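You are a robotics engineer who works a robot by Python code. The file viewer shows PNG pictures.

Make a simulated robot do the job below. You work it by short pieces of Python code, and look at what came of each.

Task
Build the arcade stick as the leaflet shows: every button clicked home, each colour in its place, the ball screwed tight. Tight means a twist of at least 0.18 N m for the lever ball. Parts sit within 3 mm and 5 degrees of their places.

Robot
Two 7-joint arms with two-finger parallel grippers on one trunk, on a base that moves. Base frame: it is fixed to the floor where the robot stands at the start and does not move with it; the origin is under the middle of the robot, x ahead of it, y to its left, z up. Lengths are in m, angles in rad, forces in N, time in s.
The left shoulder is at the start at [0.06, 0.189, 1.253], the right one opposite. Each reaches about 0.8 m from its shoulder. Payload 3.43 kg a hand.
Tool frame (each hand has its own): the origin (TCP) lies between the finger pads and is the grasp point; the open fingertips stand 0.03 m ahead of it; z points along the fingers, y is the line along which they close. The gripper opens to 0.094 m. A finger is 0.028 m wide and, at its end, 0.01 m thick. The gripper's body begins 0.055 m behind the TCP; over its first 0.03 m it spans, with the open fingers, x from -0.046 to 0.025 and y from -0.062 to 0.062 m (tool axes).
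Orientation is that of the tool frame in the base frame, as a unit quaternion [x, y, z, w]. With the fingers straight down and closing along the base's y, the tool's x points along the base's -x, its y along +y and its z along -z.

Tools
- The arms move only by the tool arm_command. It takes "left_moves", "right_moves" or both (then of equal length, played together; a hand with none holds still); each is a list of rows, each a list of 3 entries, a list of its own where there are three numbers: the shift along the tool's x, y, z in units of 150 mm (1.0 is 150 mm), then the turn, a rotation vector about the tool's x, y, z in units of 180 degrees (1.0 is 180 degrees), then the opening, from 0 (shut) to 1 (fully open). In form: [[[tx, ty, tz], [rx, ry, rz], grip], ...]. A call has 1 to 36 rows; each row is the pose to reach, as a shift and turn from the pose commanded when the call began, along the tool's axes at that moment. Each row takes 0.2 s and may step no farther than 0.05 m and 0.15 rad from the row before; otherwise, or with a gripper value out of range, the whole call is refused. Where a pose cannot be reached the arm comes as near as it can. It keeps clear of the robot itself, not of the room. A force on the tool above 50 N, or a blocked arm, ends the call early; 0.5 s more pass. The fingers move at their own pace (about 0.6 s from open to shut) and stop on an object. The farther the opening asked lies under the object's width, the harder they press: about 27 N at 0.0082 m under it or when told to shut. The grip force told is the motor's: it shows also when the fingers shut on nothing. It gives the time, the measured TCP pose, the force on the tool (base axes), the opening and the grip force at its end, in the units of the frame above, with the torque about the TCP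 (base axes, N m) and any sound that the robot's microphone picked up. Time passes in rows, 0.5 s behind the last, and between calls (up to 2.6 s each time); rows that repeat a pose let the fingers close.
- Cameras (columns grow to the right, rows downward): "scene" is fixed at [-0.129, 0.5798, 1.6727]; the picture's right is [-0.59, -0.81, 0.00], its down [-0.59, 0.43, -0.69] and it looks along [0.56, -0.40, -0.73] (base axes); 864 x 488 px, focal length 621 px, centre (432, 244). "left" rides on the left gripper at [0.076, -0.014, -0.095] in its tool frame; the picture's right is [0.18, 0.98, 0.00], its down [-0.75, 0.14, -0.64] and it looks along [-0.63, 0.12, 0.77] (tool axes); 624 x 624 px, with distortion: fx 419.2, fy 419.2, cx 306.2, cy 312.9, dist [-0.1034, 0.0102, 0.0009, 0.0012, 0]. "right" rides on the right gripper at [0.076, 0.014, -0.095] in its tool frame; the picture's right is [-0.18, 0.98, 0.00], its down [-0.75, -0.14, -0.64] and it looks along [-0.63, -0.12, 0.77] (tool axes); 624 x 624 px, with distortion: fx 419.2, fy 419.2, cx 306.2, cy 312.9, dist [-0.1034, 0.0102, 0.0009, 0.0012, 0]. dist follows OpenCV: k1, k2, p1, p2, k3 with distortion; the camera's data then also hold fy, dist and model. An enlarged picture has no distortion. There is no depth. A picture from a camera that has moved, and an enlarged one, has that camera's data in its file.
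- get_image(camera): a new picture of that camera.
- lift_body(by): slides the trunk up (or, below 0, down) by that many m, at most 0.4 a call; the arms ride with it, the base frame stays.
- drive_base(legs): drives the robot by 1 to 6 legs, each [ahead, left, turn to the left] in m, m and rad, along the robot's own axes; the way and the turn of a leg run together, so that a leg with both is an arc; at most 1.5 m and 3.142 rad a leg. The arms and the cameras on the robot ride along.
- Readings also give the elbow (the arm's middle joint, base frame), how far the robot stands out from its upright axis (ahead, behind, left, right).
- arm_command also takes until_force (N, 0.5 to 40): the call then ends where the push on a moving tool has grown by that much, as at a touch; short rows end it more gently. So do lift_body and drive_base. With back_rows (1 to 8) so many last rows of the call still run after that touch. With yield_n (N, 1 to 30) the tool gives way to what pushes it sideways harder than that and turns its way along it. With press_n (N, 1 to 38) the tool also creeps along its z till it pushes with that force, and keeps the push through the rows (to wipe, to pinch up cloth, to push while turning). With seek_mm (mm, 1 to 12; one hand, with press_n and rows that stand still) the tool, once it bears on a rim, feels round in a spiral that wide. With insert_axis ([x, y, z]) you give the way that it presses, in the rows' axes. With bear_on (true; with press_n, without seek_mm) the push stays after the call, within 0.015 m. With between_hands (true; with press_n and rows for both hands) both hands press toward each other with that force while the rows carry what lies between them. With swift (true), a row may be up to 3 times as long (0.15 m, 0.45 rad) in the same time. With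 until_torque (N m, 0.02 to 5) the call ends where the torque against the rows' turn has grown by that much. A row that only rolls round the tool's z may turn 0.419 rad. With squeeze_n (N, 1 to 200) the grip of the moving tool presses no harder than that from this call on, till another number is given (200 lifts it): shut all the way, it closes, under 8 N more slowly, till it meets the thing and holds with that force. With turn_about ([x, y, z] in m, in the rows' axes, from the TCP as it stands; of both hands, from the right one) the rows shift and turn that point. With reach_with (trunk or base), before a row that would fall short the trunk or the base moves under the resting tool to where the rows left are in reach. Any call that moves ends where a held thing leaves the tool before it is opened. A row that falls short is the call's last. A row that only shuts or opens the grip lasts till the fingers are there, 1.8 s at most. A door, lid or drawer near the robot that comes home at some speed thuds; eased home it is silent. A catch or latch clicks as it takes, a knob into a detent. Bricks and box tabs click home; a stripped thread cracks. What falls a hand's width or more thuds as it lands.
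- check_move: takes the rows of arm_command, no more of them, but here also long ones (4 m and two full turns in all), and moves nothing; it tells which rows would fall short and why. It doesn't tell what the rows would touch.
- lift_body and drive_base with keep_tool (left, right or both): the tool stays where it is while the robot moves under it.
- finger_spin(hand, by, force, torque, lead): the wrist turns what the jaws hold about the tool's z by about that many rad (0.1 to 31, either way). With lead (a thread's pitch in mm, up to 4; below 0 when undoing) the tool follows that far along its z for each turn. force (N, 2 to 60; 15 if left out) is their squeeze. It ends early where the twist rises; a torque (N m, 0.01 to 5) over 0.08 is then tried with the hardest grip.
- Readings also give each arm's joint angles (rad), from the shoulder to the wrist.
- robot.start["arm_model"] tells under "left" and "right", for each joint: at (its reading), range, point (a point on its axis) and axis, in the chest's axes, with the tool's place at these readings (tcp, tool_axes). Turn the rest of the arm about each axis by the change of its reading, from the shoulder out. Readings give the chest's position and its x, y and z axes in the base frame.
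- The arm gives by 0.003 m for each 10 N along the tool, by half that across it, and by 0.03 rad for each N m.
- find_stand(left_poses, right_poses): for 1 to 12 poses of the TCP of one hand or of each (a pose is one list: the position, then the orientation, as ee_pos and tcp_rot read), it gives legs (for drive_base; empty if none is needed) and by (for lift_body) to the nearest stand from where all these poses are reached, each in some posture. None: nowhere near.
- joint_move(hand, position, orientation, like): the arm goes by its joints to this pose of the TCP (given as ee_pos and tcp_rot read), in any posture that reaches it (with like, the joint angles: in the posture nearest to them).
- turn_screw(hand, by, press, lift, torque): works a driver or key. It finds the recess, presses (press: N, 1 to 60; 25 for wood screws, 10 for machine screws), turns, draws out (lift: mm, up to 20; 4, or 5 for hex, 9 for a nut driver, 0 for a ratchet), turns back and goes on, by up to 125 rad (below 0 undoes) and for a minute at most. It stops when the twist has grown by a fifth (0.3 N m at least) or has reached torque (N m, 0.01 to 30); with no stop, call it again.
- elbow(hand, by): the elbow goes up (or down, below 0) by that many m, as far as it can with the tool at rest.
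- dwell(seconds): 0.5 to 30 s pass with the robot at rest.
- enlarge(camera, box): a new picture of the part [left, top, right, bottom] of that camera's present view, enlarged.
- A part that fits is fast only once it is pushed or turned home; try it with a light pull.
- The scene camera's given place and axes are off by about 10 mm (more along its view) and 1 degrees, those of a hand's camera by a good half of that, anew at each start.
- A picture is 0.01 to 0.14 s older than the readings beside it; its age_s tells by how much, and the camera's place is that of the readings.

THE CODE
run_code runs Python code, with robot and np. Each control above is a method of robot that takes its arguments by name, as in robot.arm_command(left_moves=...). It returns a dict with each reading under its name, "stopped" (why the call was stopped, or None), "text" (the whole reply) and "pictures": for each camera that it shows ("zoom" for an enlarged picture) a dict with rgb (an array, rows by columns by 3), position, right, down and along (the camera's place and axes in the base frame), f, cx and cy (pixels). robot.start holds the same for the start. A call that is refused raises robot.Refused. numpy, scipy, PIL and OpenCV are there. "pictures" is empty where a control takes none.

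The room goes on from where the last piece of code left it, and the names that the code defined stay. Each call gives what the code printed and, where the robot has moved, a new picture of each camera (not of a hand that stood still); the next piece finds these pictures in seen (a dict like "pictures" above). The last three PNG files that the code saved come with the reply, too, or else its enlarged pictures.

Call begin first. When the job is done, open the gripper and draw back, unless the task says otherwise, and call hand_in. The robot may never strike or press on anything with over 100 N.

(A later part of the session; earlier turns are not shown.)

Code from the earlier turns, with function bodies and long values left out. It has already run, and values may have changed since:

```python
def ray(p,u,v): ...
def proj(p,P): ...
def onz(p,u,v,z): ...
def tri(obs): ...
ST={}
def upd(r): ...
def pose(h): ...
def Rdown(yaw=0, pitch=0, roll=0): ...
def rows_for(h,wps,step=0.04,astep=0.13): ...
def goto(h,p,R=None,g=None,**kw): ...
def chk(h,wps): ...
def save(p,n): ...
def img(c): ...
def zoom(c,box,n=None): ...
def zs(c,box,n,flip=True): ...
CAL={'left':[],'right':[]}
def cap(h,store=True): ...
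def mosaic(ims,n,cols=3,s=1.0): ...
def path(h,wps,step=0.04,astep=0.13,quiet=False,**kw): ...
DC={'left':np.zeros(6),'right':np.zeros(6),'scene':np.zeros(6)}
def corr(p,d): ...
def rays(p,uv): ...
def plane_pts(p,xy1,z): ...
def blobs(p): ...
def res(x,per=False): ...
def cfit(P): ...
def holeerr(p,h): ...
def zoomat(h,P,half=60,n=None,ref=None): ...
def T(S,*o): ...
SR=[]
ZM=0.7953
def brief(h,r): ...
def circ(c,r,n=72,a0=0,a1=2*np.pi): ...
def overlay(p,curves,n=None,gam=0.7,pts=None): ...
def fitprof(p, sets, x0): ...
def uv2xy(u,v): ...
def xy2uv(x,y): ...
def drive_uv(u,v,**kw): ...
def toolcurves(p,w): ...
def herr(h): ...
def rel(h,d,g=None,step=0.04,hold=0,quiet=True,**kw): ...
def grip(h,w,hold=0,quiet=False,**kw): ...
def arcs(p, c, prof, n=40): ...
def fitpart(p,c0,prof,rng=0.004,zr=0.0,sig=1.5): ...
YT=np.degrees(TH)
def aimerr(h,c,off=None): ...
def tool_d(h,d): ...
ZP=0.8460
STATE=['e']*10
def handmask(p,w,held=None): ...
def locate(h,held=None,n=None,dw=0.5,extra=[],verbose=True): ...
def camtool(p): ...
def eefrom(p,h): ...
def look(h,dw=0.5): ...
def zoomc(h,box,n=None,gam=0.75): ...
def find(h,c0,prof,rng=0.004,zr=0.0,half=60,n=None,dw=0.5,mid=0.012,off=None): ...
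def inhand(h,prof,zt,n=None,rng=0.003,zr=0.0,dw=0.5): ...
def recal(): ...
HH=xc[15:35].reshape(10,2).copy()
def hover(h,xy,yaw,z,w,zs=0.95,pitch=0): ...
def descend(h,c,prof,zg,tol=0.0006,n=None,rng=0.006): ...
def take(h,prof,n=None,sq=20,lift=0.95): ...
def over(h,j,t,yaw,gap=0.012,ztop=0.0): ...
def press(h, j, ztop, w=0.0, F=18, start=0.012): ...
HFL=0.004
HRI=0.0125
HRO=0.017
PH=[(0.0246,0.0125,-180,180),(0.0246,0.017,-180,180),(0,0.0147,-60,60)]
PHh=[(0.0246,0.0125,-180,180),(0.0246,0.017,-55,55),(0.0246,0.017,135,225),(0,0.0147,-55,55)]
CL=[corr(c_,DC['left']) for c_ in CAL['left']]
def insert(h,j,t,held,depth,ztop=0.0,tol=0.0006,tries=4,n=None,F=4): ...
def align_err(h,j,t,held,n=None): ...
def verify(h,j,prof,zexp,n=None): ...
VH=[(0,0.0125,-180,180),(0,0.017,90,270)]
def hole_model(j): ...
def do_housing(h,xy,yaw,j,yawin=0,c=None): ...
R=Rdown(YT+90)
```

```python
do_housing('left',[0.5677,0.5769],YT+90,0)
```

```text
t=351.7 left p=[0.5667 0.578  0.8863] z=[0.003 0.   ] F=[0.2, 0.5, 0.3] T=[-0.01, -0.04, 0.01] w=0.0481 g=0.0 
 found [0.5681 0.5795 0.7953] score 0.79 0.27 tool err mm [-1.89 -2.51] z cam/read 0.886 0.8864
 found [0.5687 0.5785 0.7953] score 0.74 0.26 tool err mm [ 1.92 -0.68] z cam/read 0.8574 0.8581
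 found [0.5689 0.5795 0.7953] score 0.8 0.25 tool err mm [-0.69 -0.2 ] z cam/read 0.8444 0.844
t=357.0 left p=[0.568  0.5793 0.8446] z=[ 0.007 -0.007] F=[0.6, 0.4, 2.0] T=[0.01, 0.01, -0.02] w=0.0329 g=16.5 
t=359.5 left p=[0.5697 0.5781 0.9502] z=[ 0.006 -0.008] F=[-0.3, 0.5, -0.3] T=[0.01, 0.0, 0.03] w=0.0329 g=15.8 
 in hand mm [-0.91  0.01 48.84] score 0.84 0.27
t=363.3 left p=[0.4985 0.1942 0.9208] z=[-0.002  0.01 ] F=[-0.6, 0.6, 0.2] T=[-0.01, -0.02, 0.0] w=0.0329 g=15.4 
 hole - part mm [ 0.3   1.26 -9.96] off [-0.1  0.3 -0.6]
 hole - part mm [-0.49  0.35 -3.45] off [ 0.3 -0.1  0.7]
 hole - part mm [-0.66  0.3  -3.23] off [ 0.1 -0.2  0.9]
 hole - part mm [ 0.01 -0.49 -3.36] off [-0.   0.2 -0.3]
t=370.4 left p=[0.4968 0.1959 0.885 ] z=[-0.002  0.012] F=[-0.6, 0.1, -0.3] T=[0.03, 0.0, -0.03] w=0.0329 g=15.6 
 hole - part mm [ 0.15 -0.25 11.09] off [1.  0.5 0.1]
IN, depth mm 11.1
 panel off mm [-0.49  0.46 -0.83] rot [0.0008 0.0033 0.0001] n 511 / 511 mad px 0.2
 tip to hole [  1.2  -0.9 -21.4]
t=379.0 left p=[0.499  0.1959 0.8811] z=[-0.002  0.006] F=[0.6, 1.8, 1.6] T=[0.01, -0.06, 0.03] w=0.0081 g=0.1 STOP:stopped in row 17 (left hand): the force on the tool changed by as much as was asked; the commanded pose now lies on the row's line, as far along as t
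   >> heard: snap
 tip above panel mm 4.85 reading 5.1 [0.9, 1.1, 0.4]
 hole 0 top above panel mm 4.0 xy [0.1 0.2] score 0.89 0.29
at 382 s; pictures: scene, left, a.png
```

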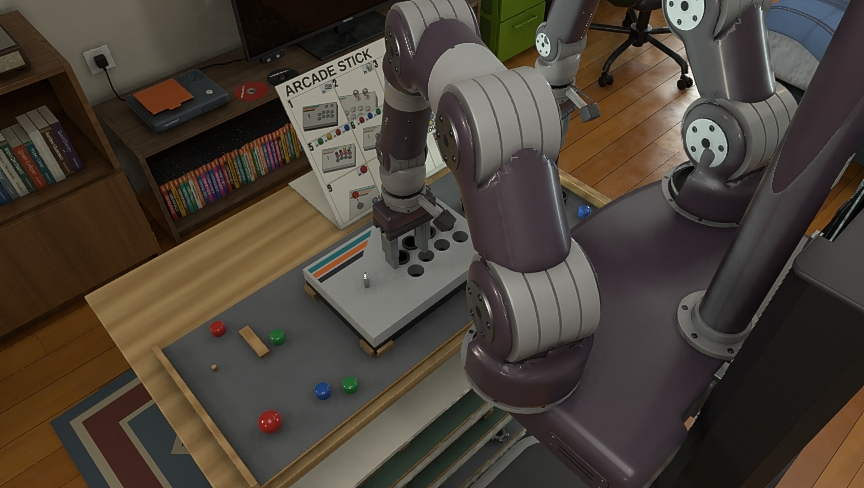

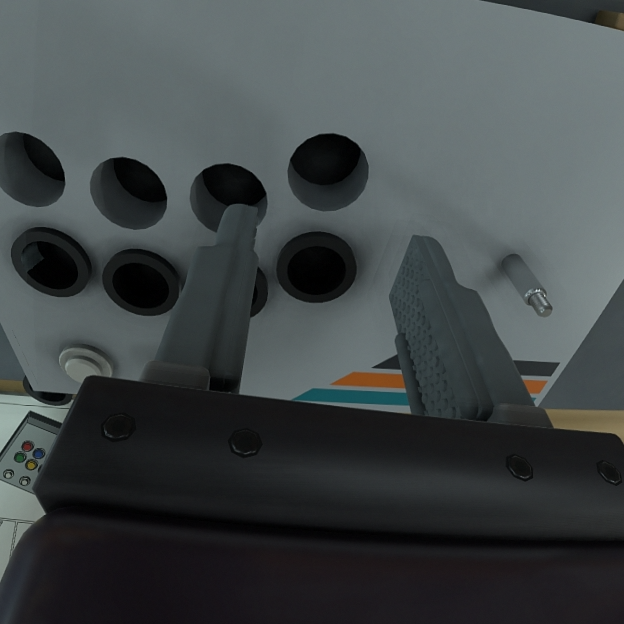

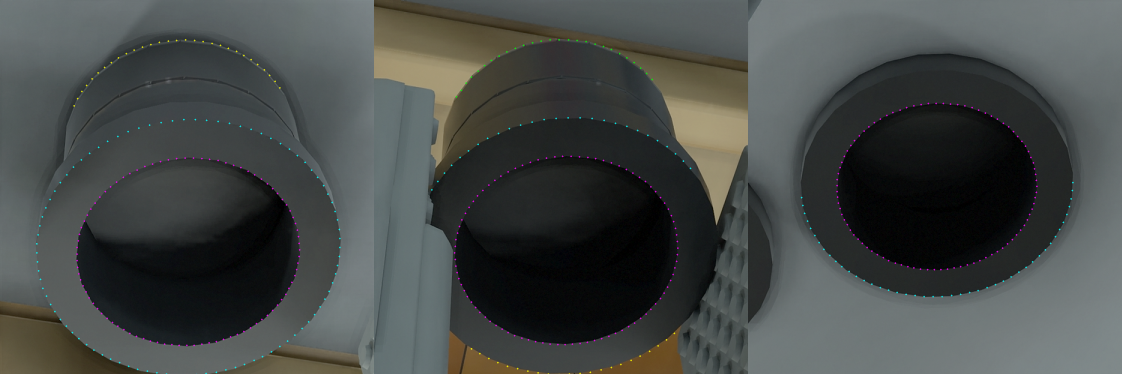

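```python
hover('left',[0.40,0.52],YT,0.98,0.05,zs=0.98)
SS=robot.start['pictures']['scene']
# leaflet: plane from hand views
P1,e=tri([(CL[0],331,304),(corr(CAL['right'][4],DC['right']),240/0.6,(582-374.4)/0.6),(CL[5],1838-1248,731-624),(CL[3],42,157)]);print('bottom-left corner',P1,xy2uv(*P1[:2]),e)
o_,d_=ray(SS,268,78); 
for zz in (1.0,1.02,1.04,1.06,1.08,1.1): Q=o_+d_*(zz-o_[2])/d_[2]; print(zz,xy2uv(*Q[:2]))
print(xy2uv(*onz(SS,339,229,0.795)[:2]),xy2uv(*onz(SS,487,140,0.795)[:2]))
do_housing('right',[0.5664,-0.0188],YT,4,yawin=10)
```

```text
t=384.8 left p=[0.3997 0.5213 0.9814] z=[-0.002 -0.006] F=[0.0, 0.1, -0.7] T=[-0.03, 0.01, 0.0] w=0.0502 g=0.0 
bottom-left corner [0.6706 0.2191 0.7989] [0.6888 0.1524] [np.float64(0.0016340727882915287), np.float64(0.0028791796704790377), np.float64(0.00046264334142899824), np.float64(0.0012382665714083827)]
1.0 [0.9637 0.1073]
1.02 [0.9329 0.1216]
1.04 [0.9021 0.136 ]
1.06 [0.8714 0.1503]
1.08 [0.8406 0.1647]
1.1 [0.8098 0.179 ]
[0.7036 0.1481] [ 0.7129 -0.2784]
t=386.4 right p=[ 0.5675 -0.0189  0.8877] z=[0. 0.] F=[-0.2, 0.1, 0.1] T=[0.02, -0.02, 0.0] w=0.048 g=0.2 
 found [ 0.5666 -0.0179  0.7953] score 0.73 0.24 tool err mm [0.7  2.38] z cam/read 0.8885 0.8882
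 found [ 0.5656 -0.0171  0.7953] score 0.71 0.23 tool err mm [-0.47 -0.38] z cam/read 0.858 0.8584
 found [ 0.5657 -0.018   0.7953] score 0.65 0.22 tool err mm [ 1.45 -0.78] z cam/read 0.8428 0.8434
 found [ 0.5654 -0.0176  0.7953] score 0.69 0.22 tool err mm [-0.62  0.24] z cam/read 0.8428 0.844
t=392.0 right p=[ 0.5642 -0.0177  0.8439] z=[ 0.    -0.002] F=[1.0, 0.2, -0.1] T=[0.01, 0.0, -0.03] w=0.0329 g=16.6 
t=394.9 right p=[ 0.5642 -0.0185  0.949 ] z=[ 0.    -0.002] F=[0.4, -0.3, 0.2] T=[0.0, -0.01, 0.0] w=0.0329 g=16.8 
 in hand mm [-1.45 -0.05 48.57] score 0.7 0.23
t=397.3 right p=[0.4561 0.1925 0.9238] z=[-0.002  0.004] F=[0.6, 0.7, -0.3] T=[0.0, 0.01, 0.03] w=0.0329 g=15.9 
 hole - part mm [ -1.2   -0.89 -13.22] off [ 1.1 -0.2  0. ]
 hole - part mm [ 0.38 -0.46 -3.32] off [ 1.1 -0.5  0. ]
t=402.8 right p=[0.4554 0.1918 0.8835] z=[-0.     0.002] F=[1.8, -0.5, 1.3] T=[-0.04, -0.05, 0.0] w=0.0329 g=15.6 
 hole - part mm [ 0.46 -0.49 11.2 ] off [ 0.6 -0.  -0.4]
IN, depth mm 11.2
 panel off mm [-0.28  0.23  0.21] rot [ 0.0035  0.0015 -0.0011] n 329 / 337 mad px 0.3
 tip to hole [  2.3   0.  -22.2]
t=411.7 right p=[0.458  0.1917 0.8814] z=[0.002 0.   ] F=[0.5, -0.8, 1.3] T=[-0.06, -0.03, 0.02] w=0.0069 g=0.1 STOP:stopped in row 18 (right hand): the force on the tool changed by as much as was asked; the commanded pose now lies on the row's line, as far along as 
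   >> heard: snap
 tip above panel mm 4.54 reading 5.4 [0.7, 0.7, 1.6]
 hole 4 top above panel mm 3.9 xy [-0.1  0.1] score 0.89 0.28
at 414 s; pictures: scene, right, left, a.png
```

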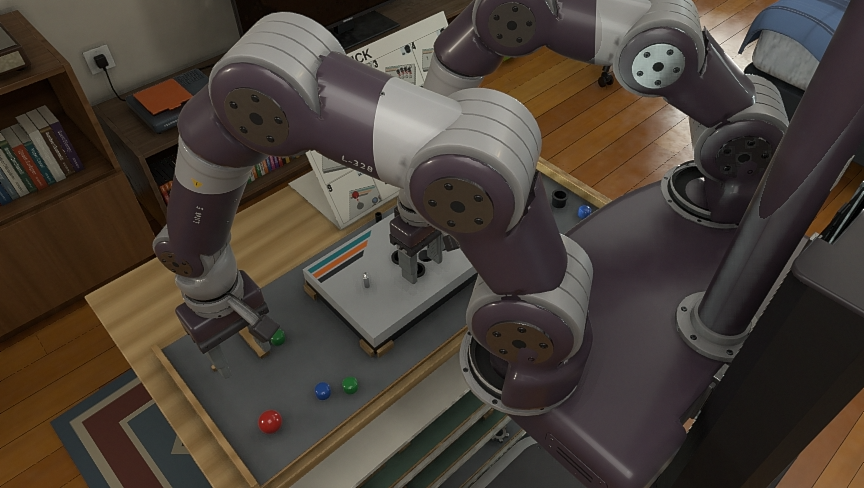

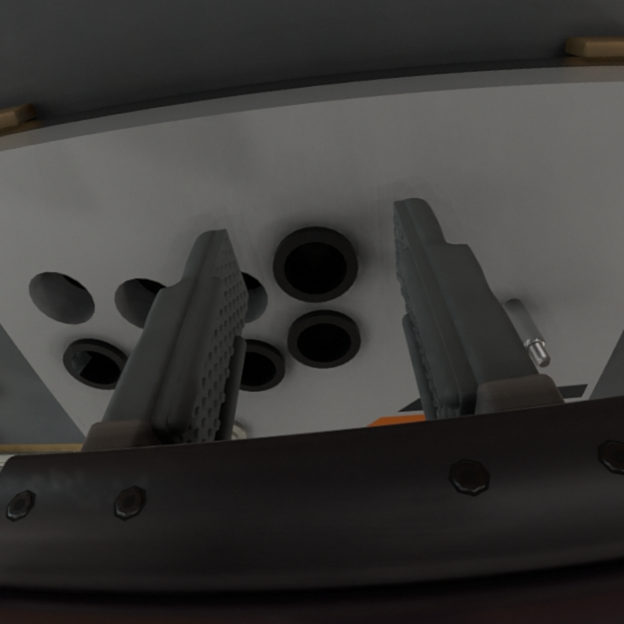

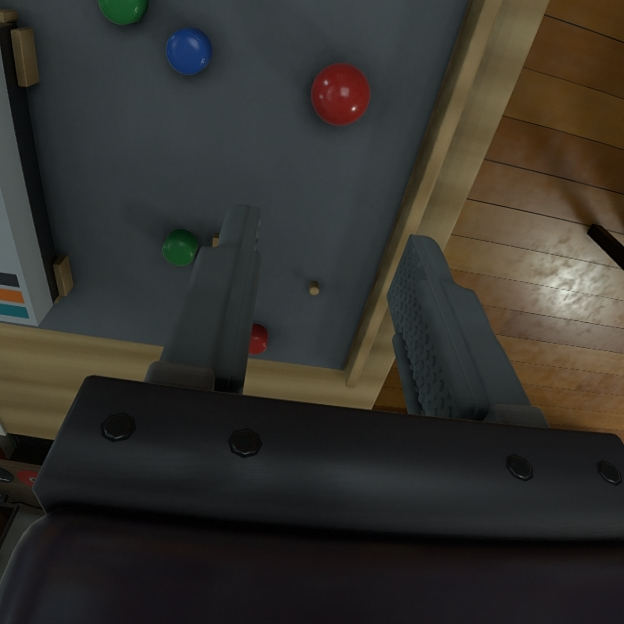

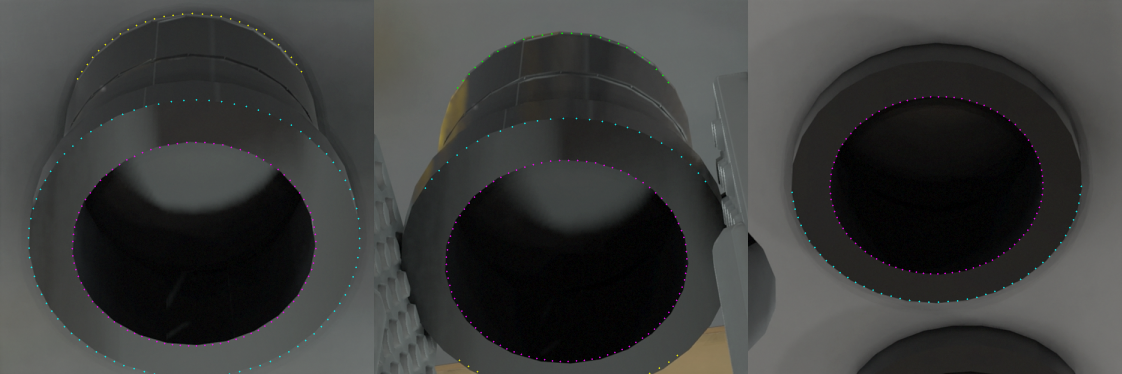

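```python
do_housing('right',[0.4641,-0.1759],YT-90,5,yawin=10)
```

```text
t=418.5 right p=[ 0.4636 -0.1772  0.8878] z=[0.003 0.003] F=[0.3, -0.6, 0.3] T=[0.06, 0.02, -0.03] w=0.0483 g=0.1 
 found [ 0.4642 -0.1745  0.7953] score 0.57 0.21 tool err mm [ 4.25 -0.37] z cam/read 0.8861 0.8879
 found [ 0.4637 -0.1752  0.7953] score 0.68 0.22 tool err mm [ 0.64 -0.8 ] z cam/read 0.8592 0.8596
 found [ 0.464  -0.1735  0.7953] score 0.72 0.21 tool err mm [-1.34  0.26] z cam/read 0.844 0.8439
t=423.3 right p=[ 0.4627 -0.173   0.8452] z=[0. 0.] F=[0.6, -0.1, -0.8] T=[0.02, 0.01, -0.01] w=0.0331 g=16.3 
t=425.8 right p=[ 0.4613 -0.1719  0.9497] z=[0. 0.] F=[-0.4, 0.0, 0.7] T=[0.0, 0.01, -0.02] w=0.0331 g=16.0 
 in hand mm [-1.34 -0.13 48.88] score 0.63 0.22
t=429.5 right p=[0.4747 0.1561 0.9226] z=[ 0.    -0.002] F=[0.2, 0.1, -0.2] T=[0.03, -0.01, 0.01] w=0.0331 g=16.9 
 hole - part mm [ -0.08  -0.24 -11.91] off [ 0.5 -0.9 -1.1]
 hole - part mm [-0.06 -0.35 -3.38] off [-1.1 -1.5  0.6]
t=435.2 right p=[0.4732 0.1564 0.8838] z=[ 0.    -0.002] F=[-0.2, 0.3, 0.4] T=[-0.02, -0.04, 0.02] w=0.0331 g=16.5 
 hole - part mm [-0.58 -0.35 11.43] off [ 0.9 -0.4 -1.2]
IN, depth mm 11.4
 panel off mm [-0.3  -0.35 -0.51] rot [-0.0028  0.0024 -0.0002] n 392 / 396 mad px 0.3
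 tip to hole [  1.4  -0.3 -21.5]
t=443.3 right p=[0.4767 0.1577 0.8823] z=[ 0.    -0.002] F=[1.2, 0.9, 0.0] T=[-0.03, 0.03, 0.0] w=0.0093 g=0.8 STOP:stopped in row 18 (right hand): the force on the tool changed by as much as was asked; the commanded pose now lies on the row's line, as far along as 
   >> heard: snap
 tip above panel mm 5.05 reading 5.0 [0.0, 0.4, 1.0]
 hole 5 top above panel mm 3.3 xy [0.4 0.1] score 0.89 0.28
at 446 s; pictures: scene, right, a.png
```

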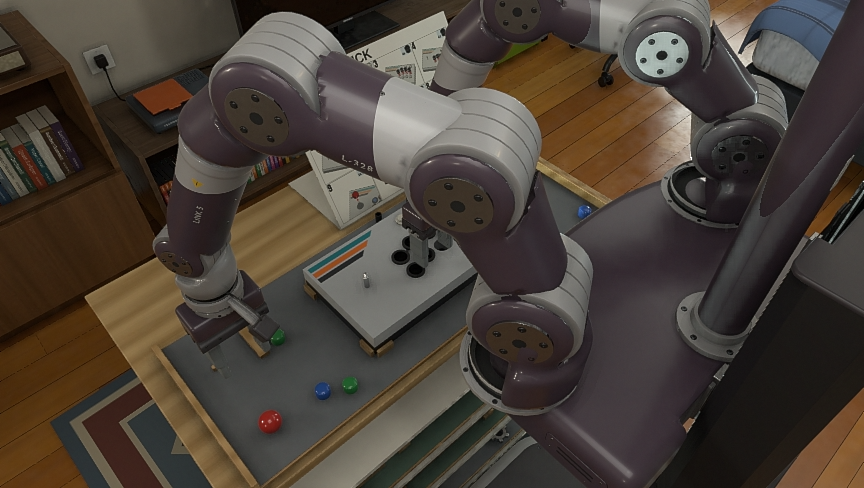

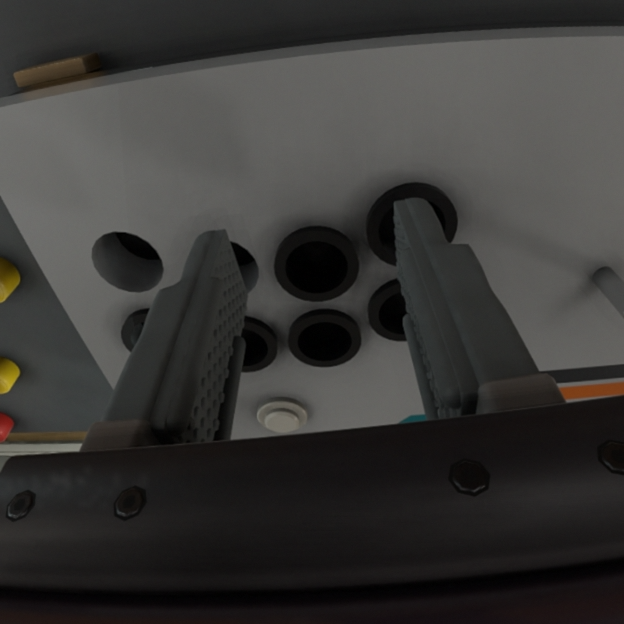

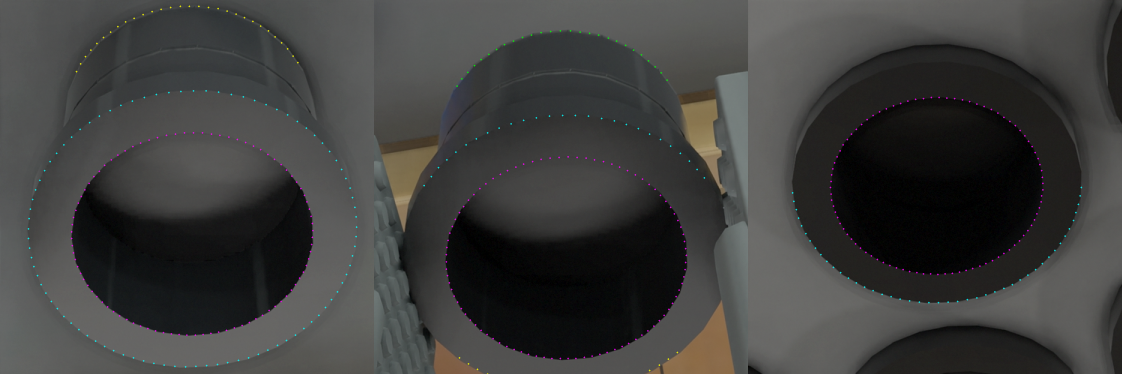

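```python
SRn=[]
cE=onz(SR[0],264,312,0.82);print(cE,onz(SR[3],438,288,0.82),onz(SR[2],57,173,0.82))
do_housing('right',[0.6205,-0.170],YT-90,6,yawin=10)
```

```text
[ 0.6184 -0.1701  0.82  ] [ 0.6206 -0.1696  0.82  ] [ 0.6172 -0.1692  0.82  ]
t=450.3 right p=[ 0.6222 -0.1693  0.8858] z=[-0.     0.008] F=[0.2, -1.0, -0.3] T=[0.0, 0.02, 0.02] w=0.048 g=0.1 
 found [ 0.6214 -0.1705  0.7953] score 0.72 0.23 tool err mm [ 0.17 -0.9 ] z cam/read 0.8856 0.8869
 found [ 0.6206 -0.1694  0.7953] score 0.72 0.22 tool err mm [ 1.06 -0.58] z cam/read 0.8591 0.8583
 found [ 0.6216 -0.1692  0.7953] score 0.5 0.2 tool err mm [0.26 0.34] z cam/read 0.8427 0.8444
t=455.3 right p=[ 0.618  -0.1695  0.8433] z=[-0.003  0.008] F=[0.2, 0.0, 0.8] T=[0.0, 0.02, 0.0] w=0.0328 g=16.2 
t=457.8 right p=[ 0.6184 -0.1689  0.9516] z=[-0.003  0.008] F=[0.2, 0.4, -0.7] T=[-0.03, 0.0, -0.01] w=0.0328 g=16.0 
 in hand mm [-0.26  0.08 48.06] score 0.66 0.22
t=461.5 right p=[0.4771 0.1169 0.9206] z=[0.006 0.003] F=[0.9, 0.1, -0.1] T=[0.0, 0.0, -0.04] w=0.0328 g=16.3 
 hole - part mm [  0.42   0.08 -11.17] off [ 0.6  0.7 -0.5]
 hole - part mm [ 0.08  0.45 -2.66] off [ 0.3 -1.  -1.1]
t=467.1 right p=[0.4789 0.1183 0.8824] z=[0.006 0.003] F=[0.2, -0.5, 0.0] T=[0.01, -0.03, 0.01] w=0.0328 g=16.4 
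 hole - part mm [-0.21 -0.05 11.  ] off [-0.3 -0.6 -0.1]
IN, depth mm 11.0
 panel off mm [ 0.46  0.17 -0.38] rot [-0.0016  0.0007 -0.0007] n 472 / 475 mad px 0.3
 tip to hole [  0.2   0.1 -22.7]
t=475.2 right p=[0.48   0.1182 0.8817] z=[ 0.002 -0.002] F=[1.4, 0.6, 0.5] T=[0.02, -0.03, -0.02] w=0.0089 g=0.2 STOP:stopped in row 19 (right hand): the force on the tool changed by as much as was asked; the commanded pose now lies on the row's line, as far along as 
   >> heard: snap
 tip above panel mm 4.94 reading 5.7 [1.6, 0.6, 0.9]
 hole 6 top above panel mm 3.4 xy [0.3 0. ] score 0.89 0.28
at 478 s; pictures: scene, right, a.png
```

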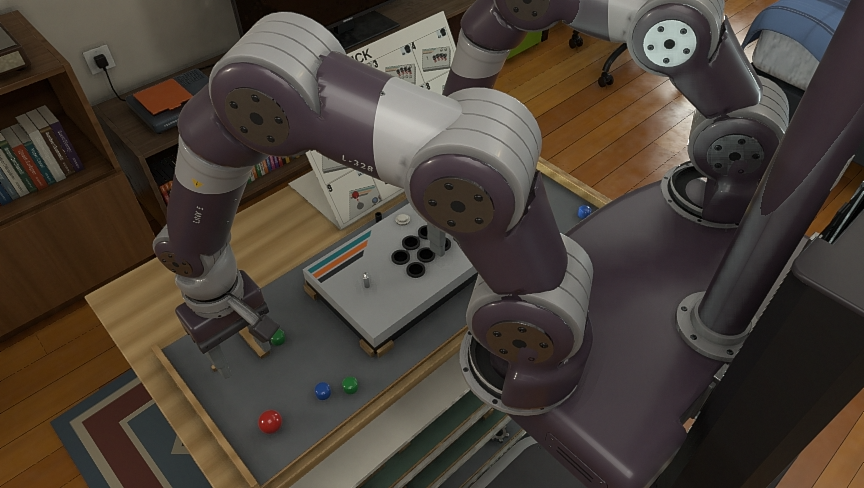

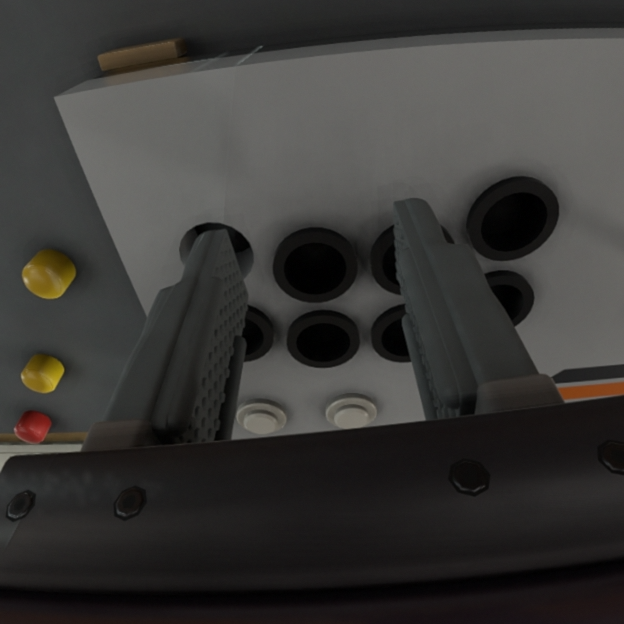

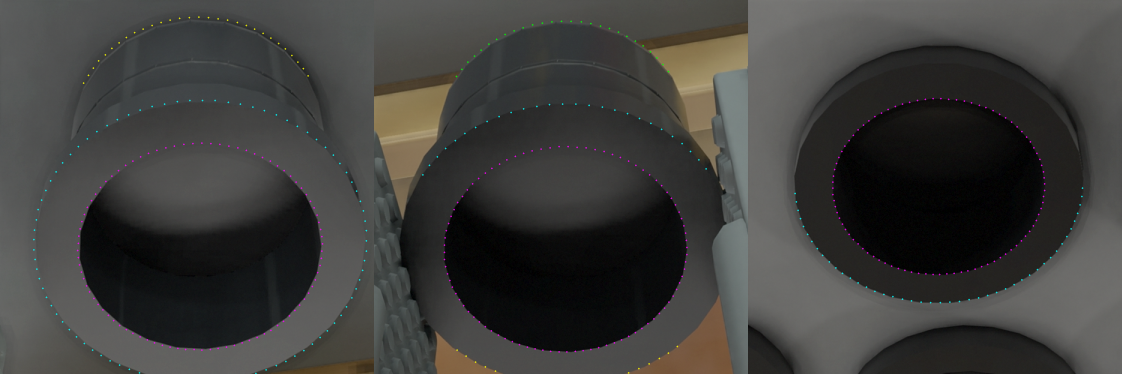

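```python
h='right'
hover(h,[0.6444,0.0409],YT+5,0.895,0.046)
c,z=find(h,[0.6444,0.0409,ZM],PH[:2],0.006,n='a.png')
p=look(h,0); save(p,'b.png'); GV=p
```

```text
t=480.3 right p=[0.6459 0.0407 0.8947] z=[-0.     0.004] F=[-0.2, -0.3, 0.6] T=[-0.06, -0.01, -0.01] w=0.0461 g=0.1 
 found [0.6452 0.0407 0.7953] score 0.75 0.25 tool err mm [ 1.09 -0.07] z cam/read 0.8938 0.8947
at 481 s; pictures: scene, right, a.png, b.png
```

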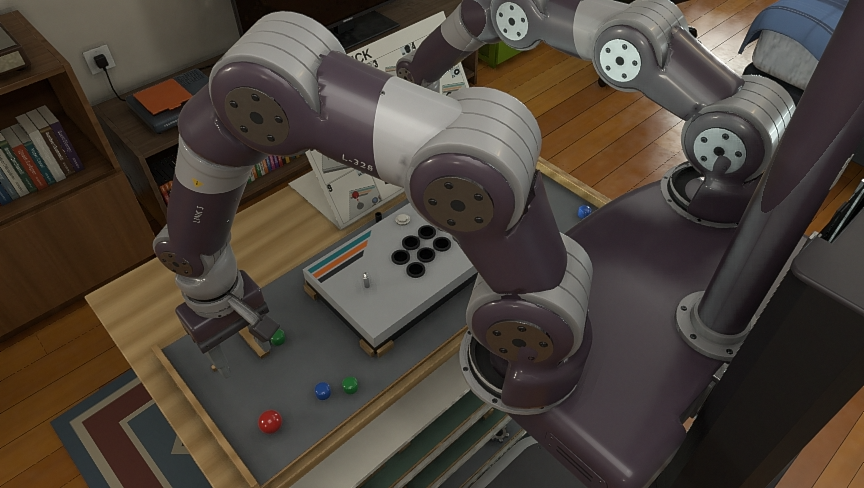

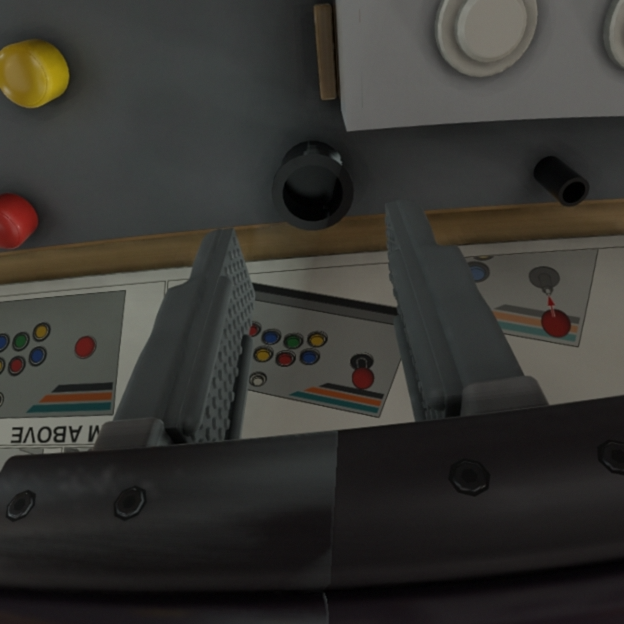

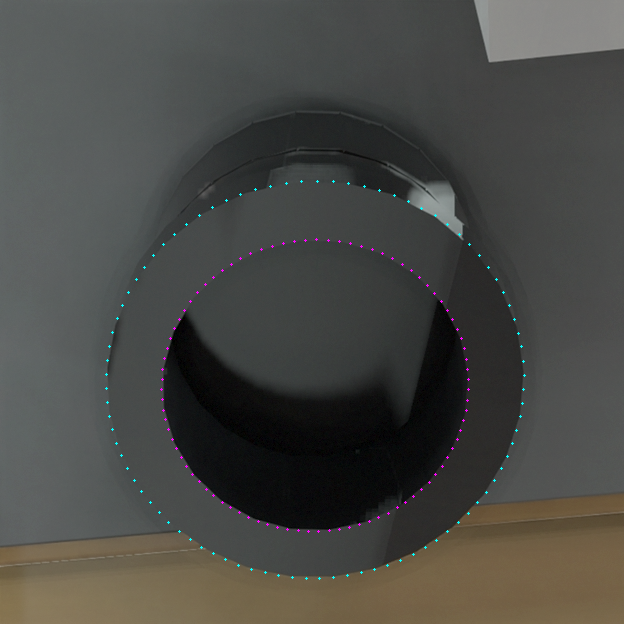

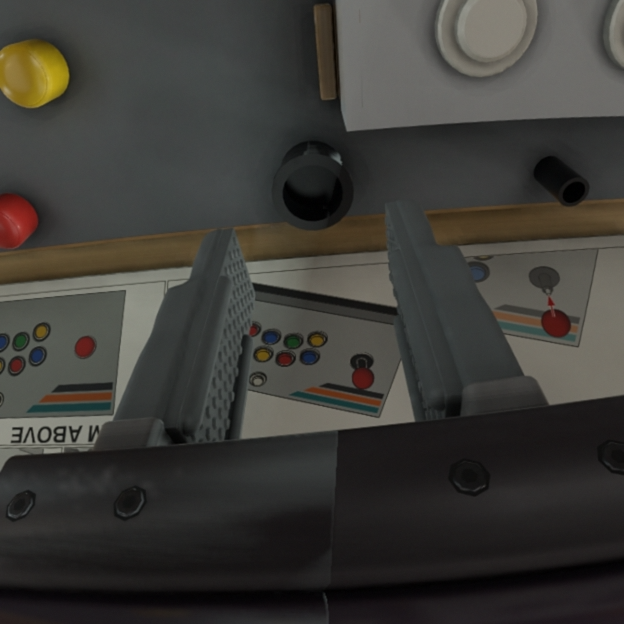

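```python
e1=xy2uv(*onz(GV,346,131,ZP)[:2]);e2=xy2uv(*onz(GV,600,116,ZP)[:2]);print(e1,e2,xy2uv(*c[:2]),'sleeve',xy2uv(0.6415,0.1511))
assert xy2uv(*c[:2])[0]-e1[0]>0.028
rel(h,[0,0,-0.005])
c,z=descend(h,c,PH[:2],0.8435,n='b.png')
```

```text
[ 0.6139 -0.0097] [0.6135 0.0726] [ 0.6461 -0.0227] sleeve [0.6532 0.0876]
 found [0.6441 0.0392 0.7953] score 0.78 0.24 tool err mm [ 0.37 -0.49] z cam/read 0.8905 0.8905
 found [0.6442 0.0411 0.7953] score 0.73 0.25 tool err mm [0.58 0.39] z cam/read 0.8561 0.8574
 found [0.6448 0.0397 0.7953] score 0.73 0.24 tool err mm [-0.91 -1.06] z cam/read 0.8444 0.8445
 found [0.6449 0.0404 0.7953] score 0.75 0.24 tool err mm [ 0.62 -0.14] z cam/read 0.8439 0.8439
at 485 s; pictures: scene, right, b.png
```

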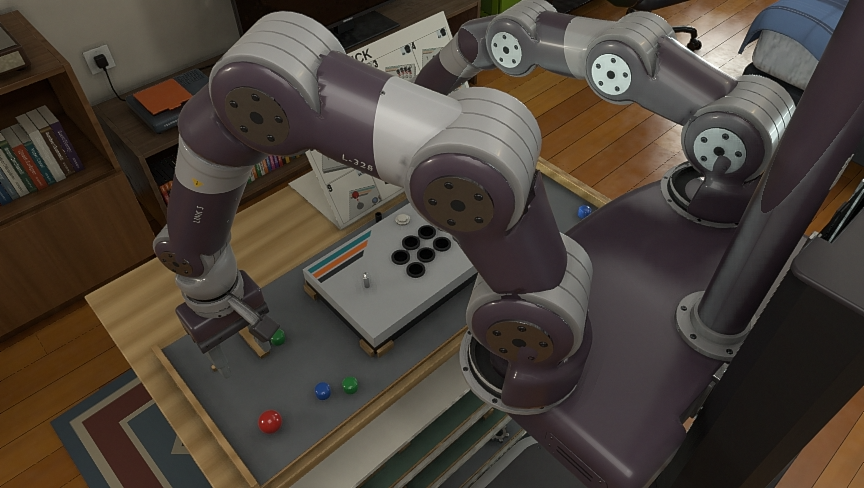

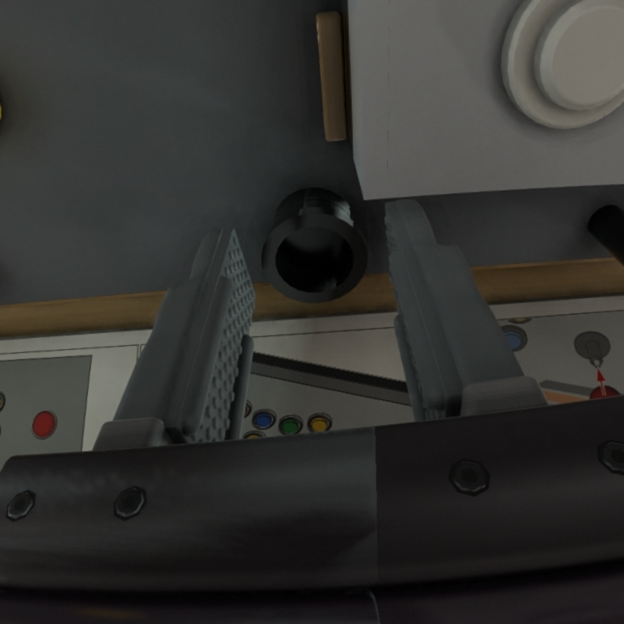

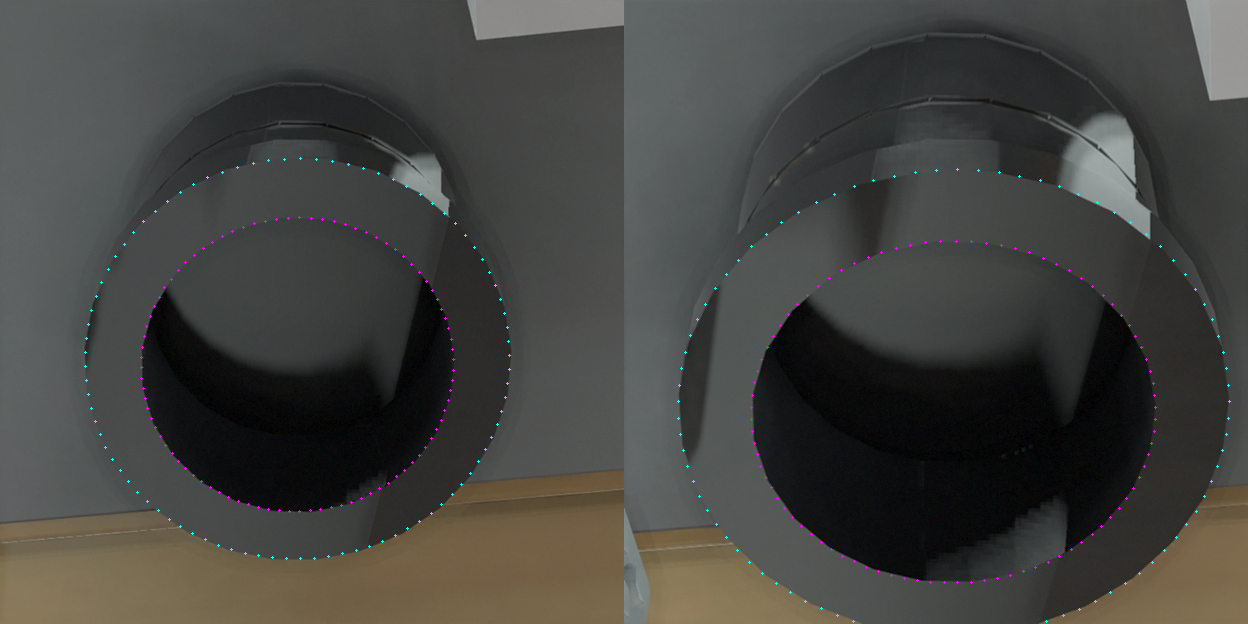

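```python
do_housing('right',None,None,7,yawin=10,c=c)
```

```text
t=486.8 right p=[0.6453 0.0408 0.8437] z=[-0.002  0.004] F=[-0.3, -0.2, 1.1] T=[0.06, 0.0, 0.0] w=0.033 g=16.2 
t=489.3 right p=[0.6454 0.0413 0.9518] z=[-0.004  0.002] F=[-0.6, -0.4, 0.6] T=[-0.01, -0.02, 0.0] w=0.033 g=16.1 
 in hand mm [ 0.76 -0.01 48.63] score 0.73 0.25
t=491.5 right p=[0.4759 0.0767 0.9205] z=[0.004 0.   ] F=[0.5, -0.8, 0.3] T=[-0.01, 0.0, 0.01] w=0.033 g=16.4 
 hole - part mm [  0.01   0.51 -10.79] off [ 1.  -0.8 -0.1]
 hole - part mm [ 0.14  0.4  -3.75] off [-0.2 -1.1  0.6]
t=497.1 right p=[0.4744 0.0772 0.8827] z=[0.004 0.   ] F=[0.0, -0.9, 0.5] T=[0.04, 0.0, 0.01] w=0.033 g=15.9 
 hole - part mm [ 0.28  0.13 11.99] off [-0.3  0.3 -0.8]
IN, depth mm 12.0
 panel off mm [ 0.04 -0.67 -1.23] rot [0.0028 0.0089 0.0042] n 479 / 479 mad px 0.3
 tip to hole [  0.    0.  -22.6]
t=505.3 right p=[0.4752 0.0781 0.8805] z=[0.004 0.   ] F=[1.4, -0.6, 2.0] T=[0.03, -0.05, -0.02] w=0.0076 g=0.0 STOP:stopped in row 18 (right hand): the force on the tool changed by as much as was asked; the commanded pose now lies on the row's line, as far along as 
   >> heard: snap
 tip above panel mm 5.21 reading 4.5 [0.7, 0.0, 1.8]
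 hole 7 top above panel mm 3.7 xy [ 0.2 -0. ] score 0.85 0.28
at 508 s; pictures: scene, right, a.png
```

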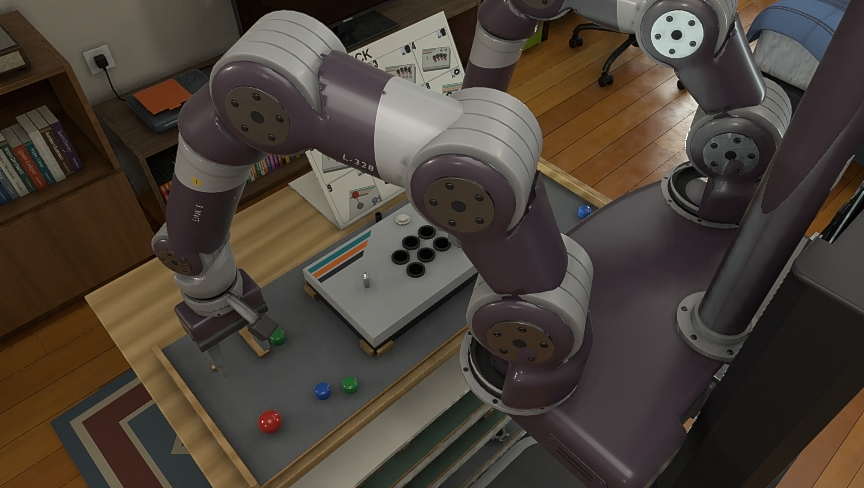

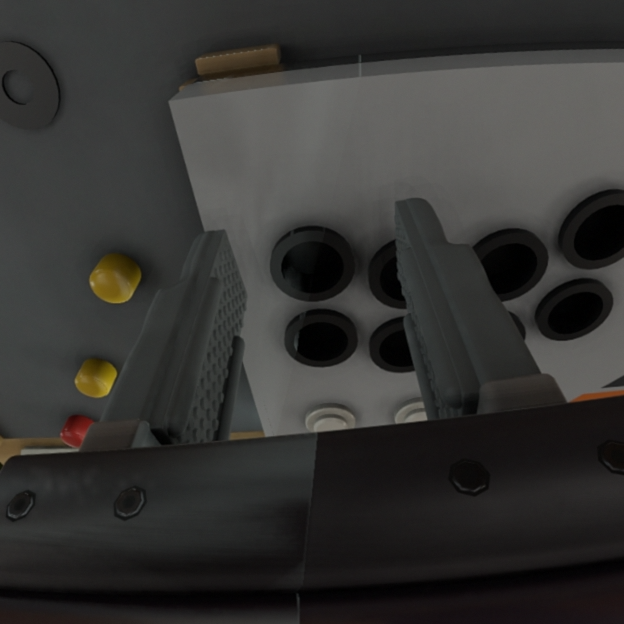

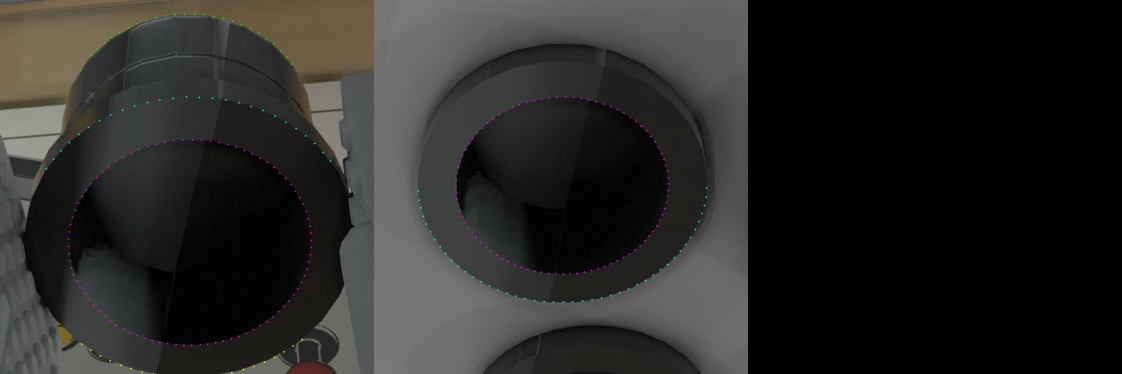

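```python
hover('right',[0.45,-0.15],YT,0.98,0.05,zs=0.97)
PC=[(0,0.012,-85,85),(0.0145,0.012,95,265)]
PCh=[(0,0.012,-60,60),(0.0145,0.012,130,230)]
h='left'
hover(h,[0.3725,0.4348],66,0.877,0.038)
c,z=descend(h,[0.3725,0.4348,ZM],PC,0.8328,n='a.png')
```

```text
t=510.4 right p=[ 0.4505 -0.151   0.978 ] z=[0. 0.] F=[0.2, -0.1, -0.9] T=[0.02, 0.01, 0.01] w=0.05 g=0.0 
t=513.1 left p=[0.3713 0.4354 0.8776] z=[-0.002  0.003] F=[-0.2, -0.1, 0.9] T=[-0.01, 0.01, -0.01] w=0.0378 g=0.1 
 found [0.373  0.4345 0.7953] score 0.83 0.27 tool err mm [-0.47 -1.89] z cam/read 0.8776 0.8777
 found [0.3745 0.4337 0.7953] score 0.82 0.32 tool err mm [1.1  0.22] z cam/read 0.8469 0.8478
 found [0.3734 0.4343 0.7953] score 0.67 0.31 tool err mm [ 0.08 -0.86] z cam/read 0.832 0.8339
 found [0.374  0.4351 0.7953] score 0.88 0.33 tool err mm [-0.54 -0.  ] z cam/read 0.8329 0.8326
at 517 s; pictures: scene, right, left, a.png
```

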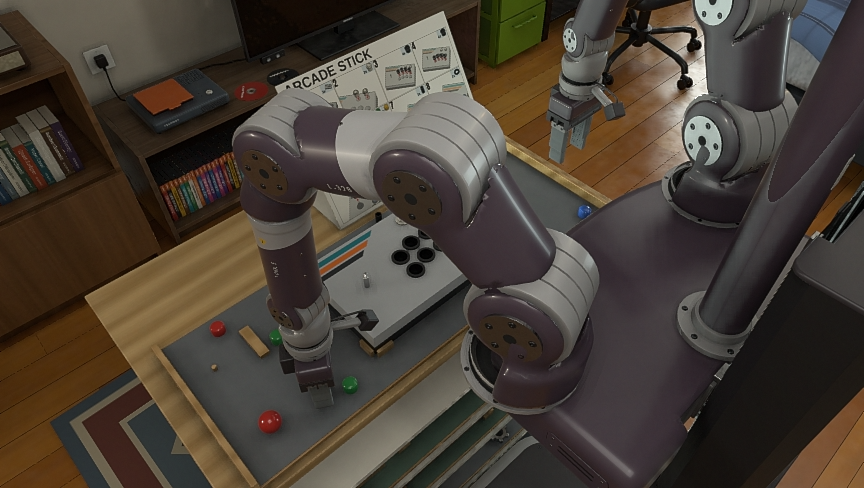

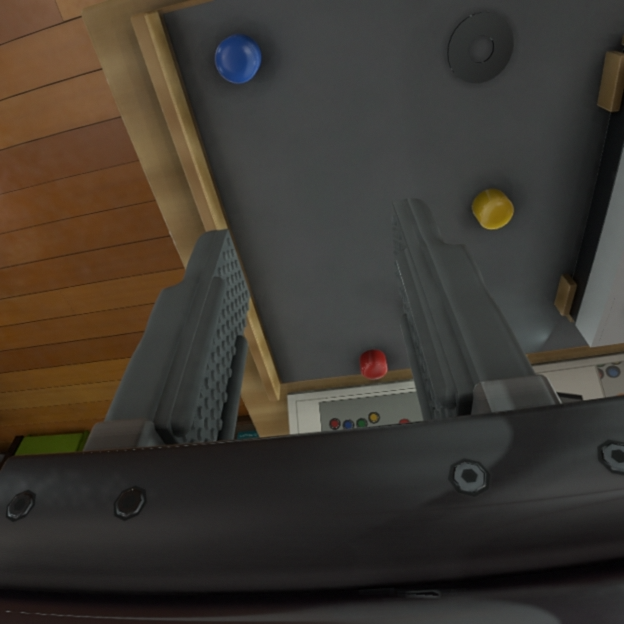

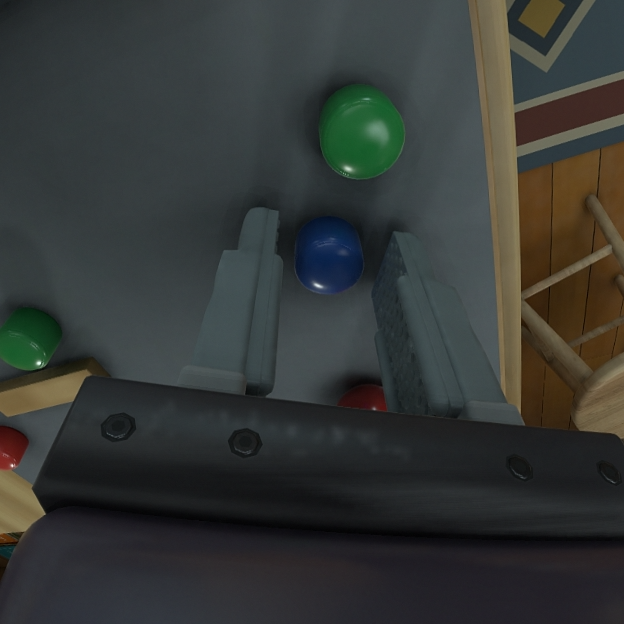

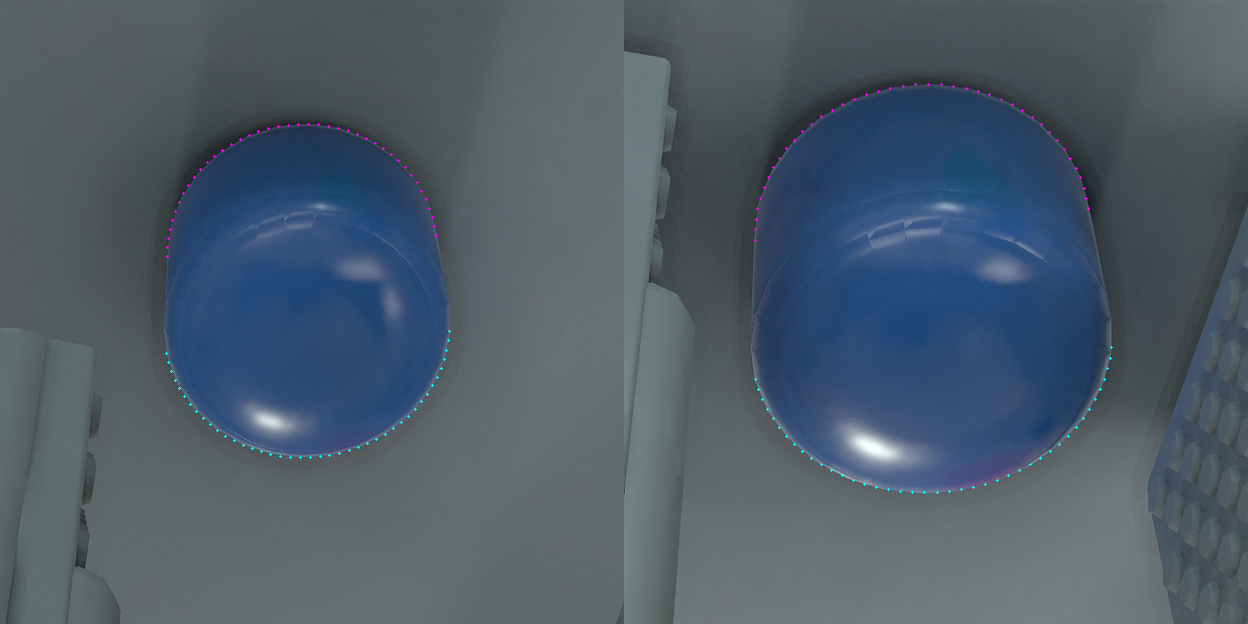

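```python
t,z=take(h,PCh,'a.png'); held=(t,0.012,0.018)
over(h,0,t,0,ztop=HFL)
dep=insert(h,0,t,held,0.0052,ztop=HFL,n='b.png')
z=zoomat(h,np.r_[HH[0],ZP+0.01],60,'c.png')
```

```text
t=519.2 left p=[0.3735 0.4349 0.833 ] z=[0.002 0.001] F=[0.7, -0.3, 1.7] T=[0.09, 0.0, 0.01] w=0.0227 g=16.3 
t=521.5 left p=[0.3733 0.4337 0.9526] z=[0.002 0.001] F=[0.1, -0.4, 0.0] T=[-0.02, -0.01, -0.02] w=0.0227 g=16.3 
 in hand mm [-0.87 -0.11 38.07] score 0.77 0.31
t=524.5 left p=[0.4964 0.1942 0.9144] z=[0.004 0.002] F=[-0.1, 0.1, -0.2] T=[0.02, -0.01, 0.03] w=0.0227 g=16.5 
 hole - part mm [ -0.13   0.   -15.82] off [ 0.9 -0.1 -1.3]
 hole - part mm [-0.05 -0.   -6.99] off [ 0.7  0.7 -1.2]
t=529.4 left p=[0.4978 0.1944 0.8815] z=[0.    0.002] F=[1.3, 0.3, 0.4] T=[0.0, 0.01, 0.0] w=0.0227 g=16.1 
 hole - part mm [ 0.   -0.11  2.01] off [-0.8 -0.4 -1.4]
IN, depth mm 6.0
at 530 s; pictures: scene, left, a.png, b.png, c.png
```

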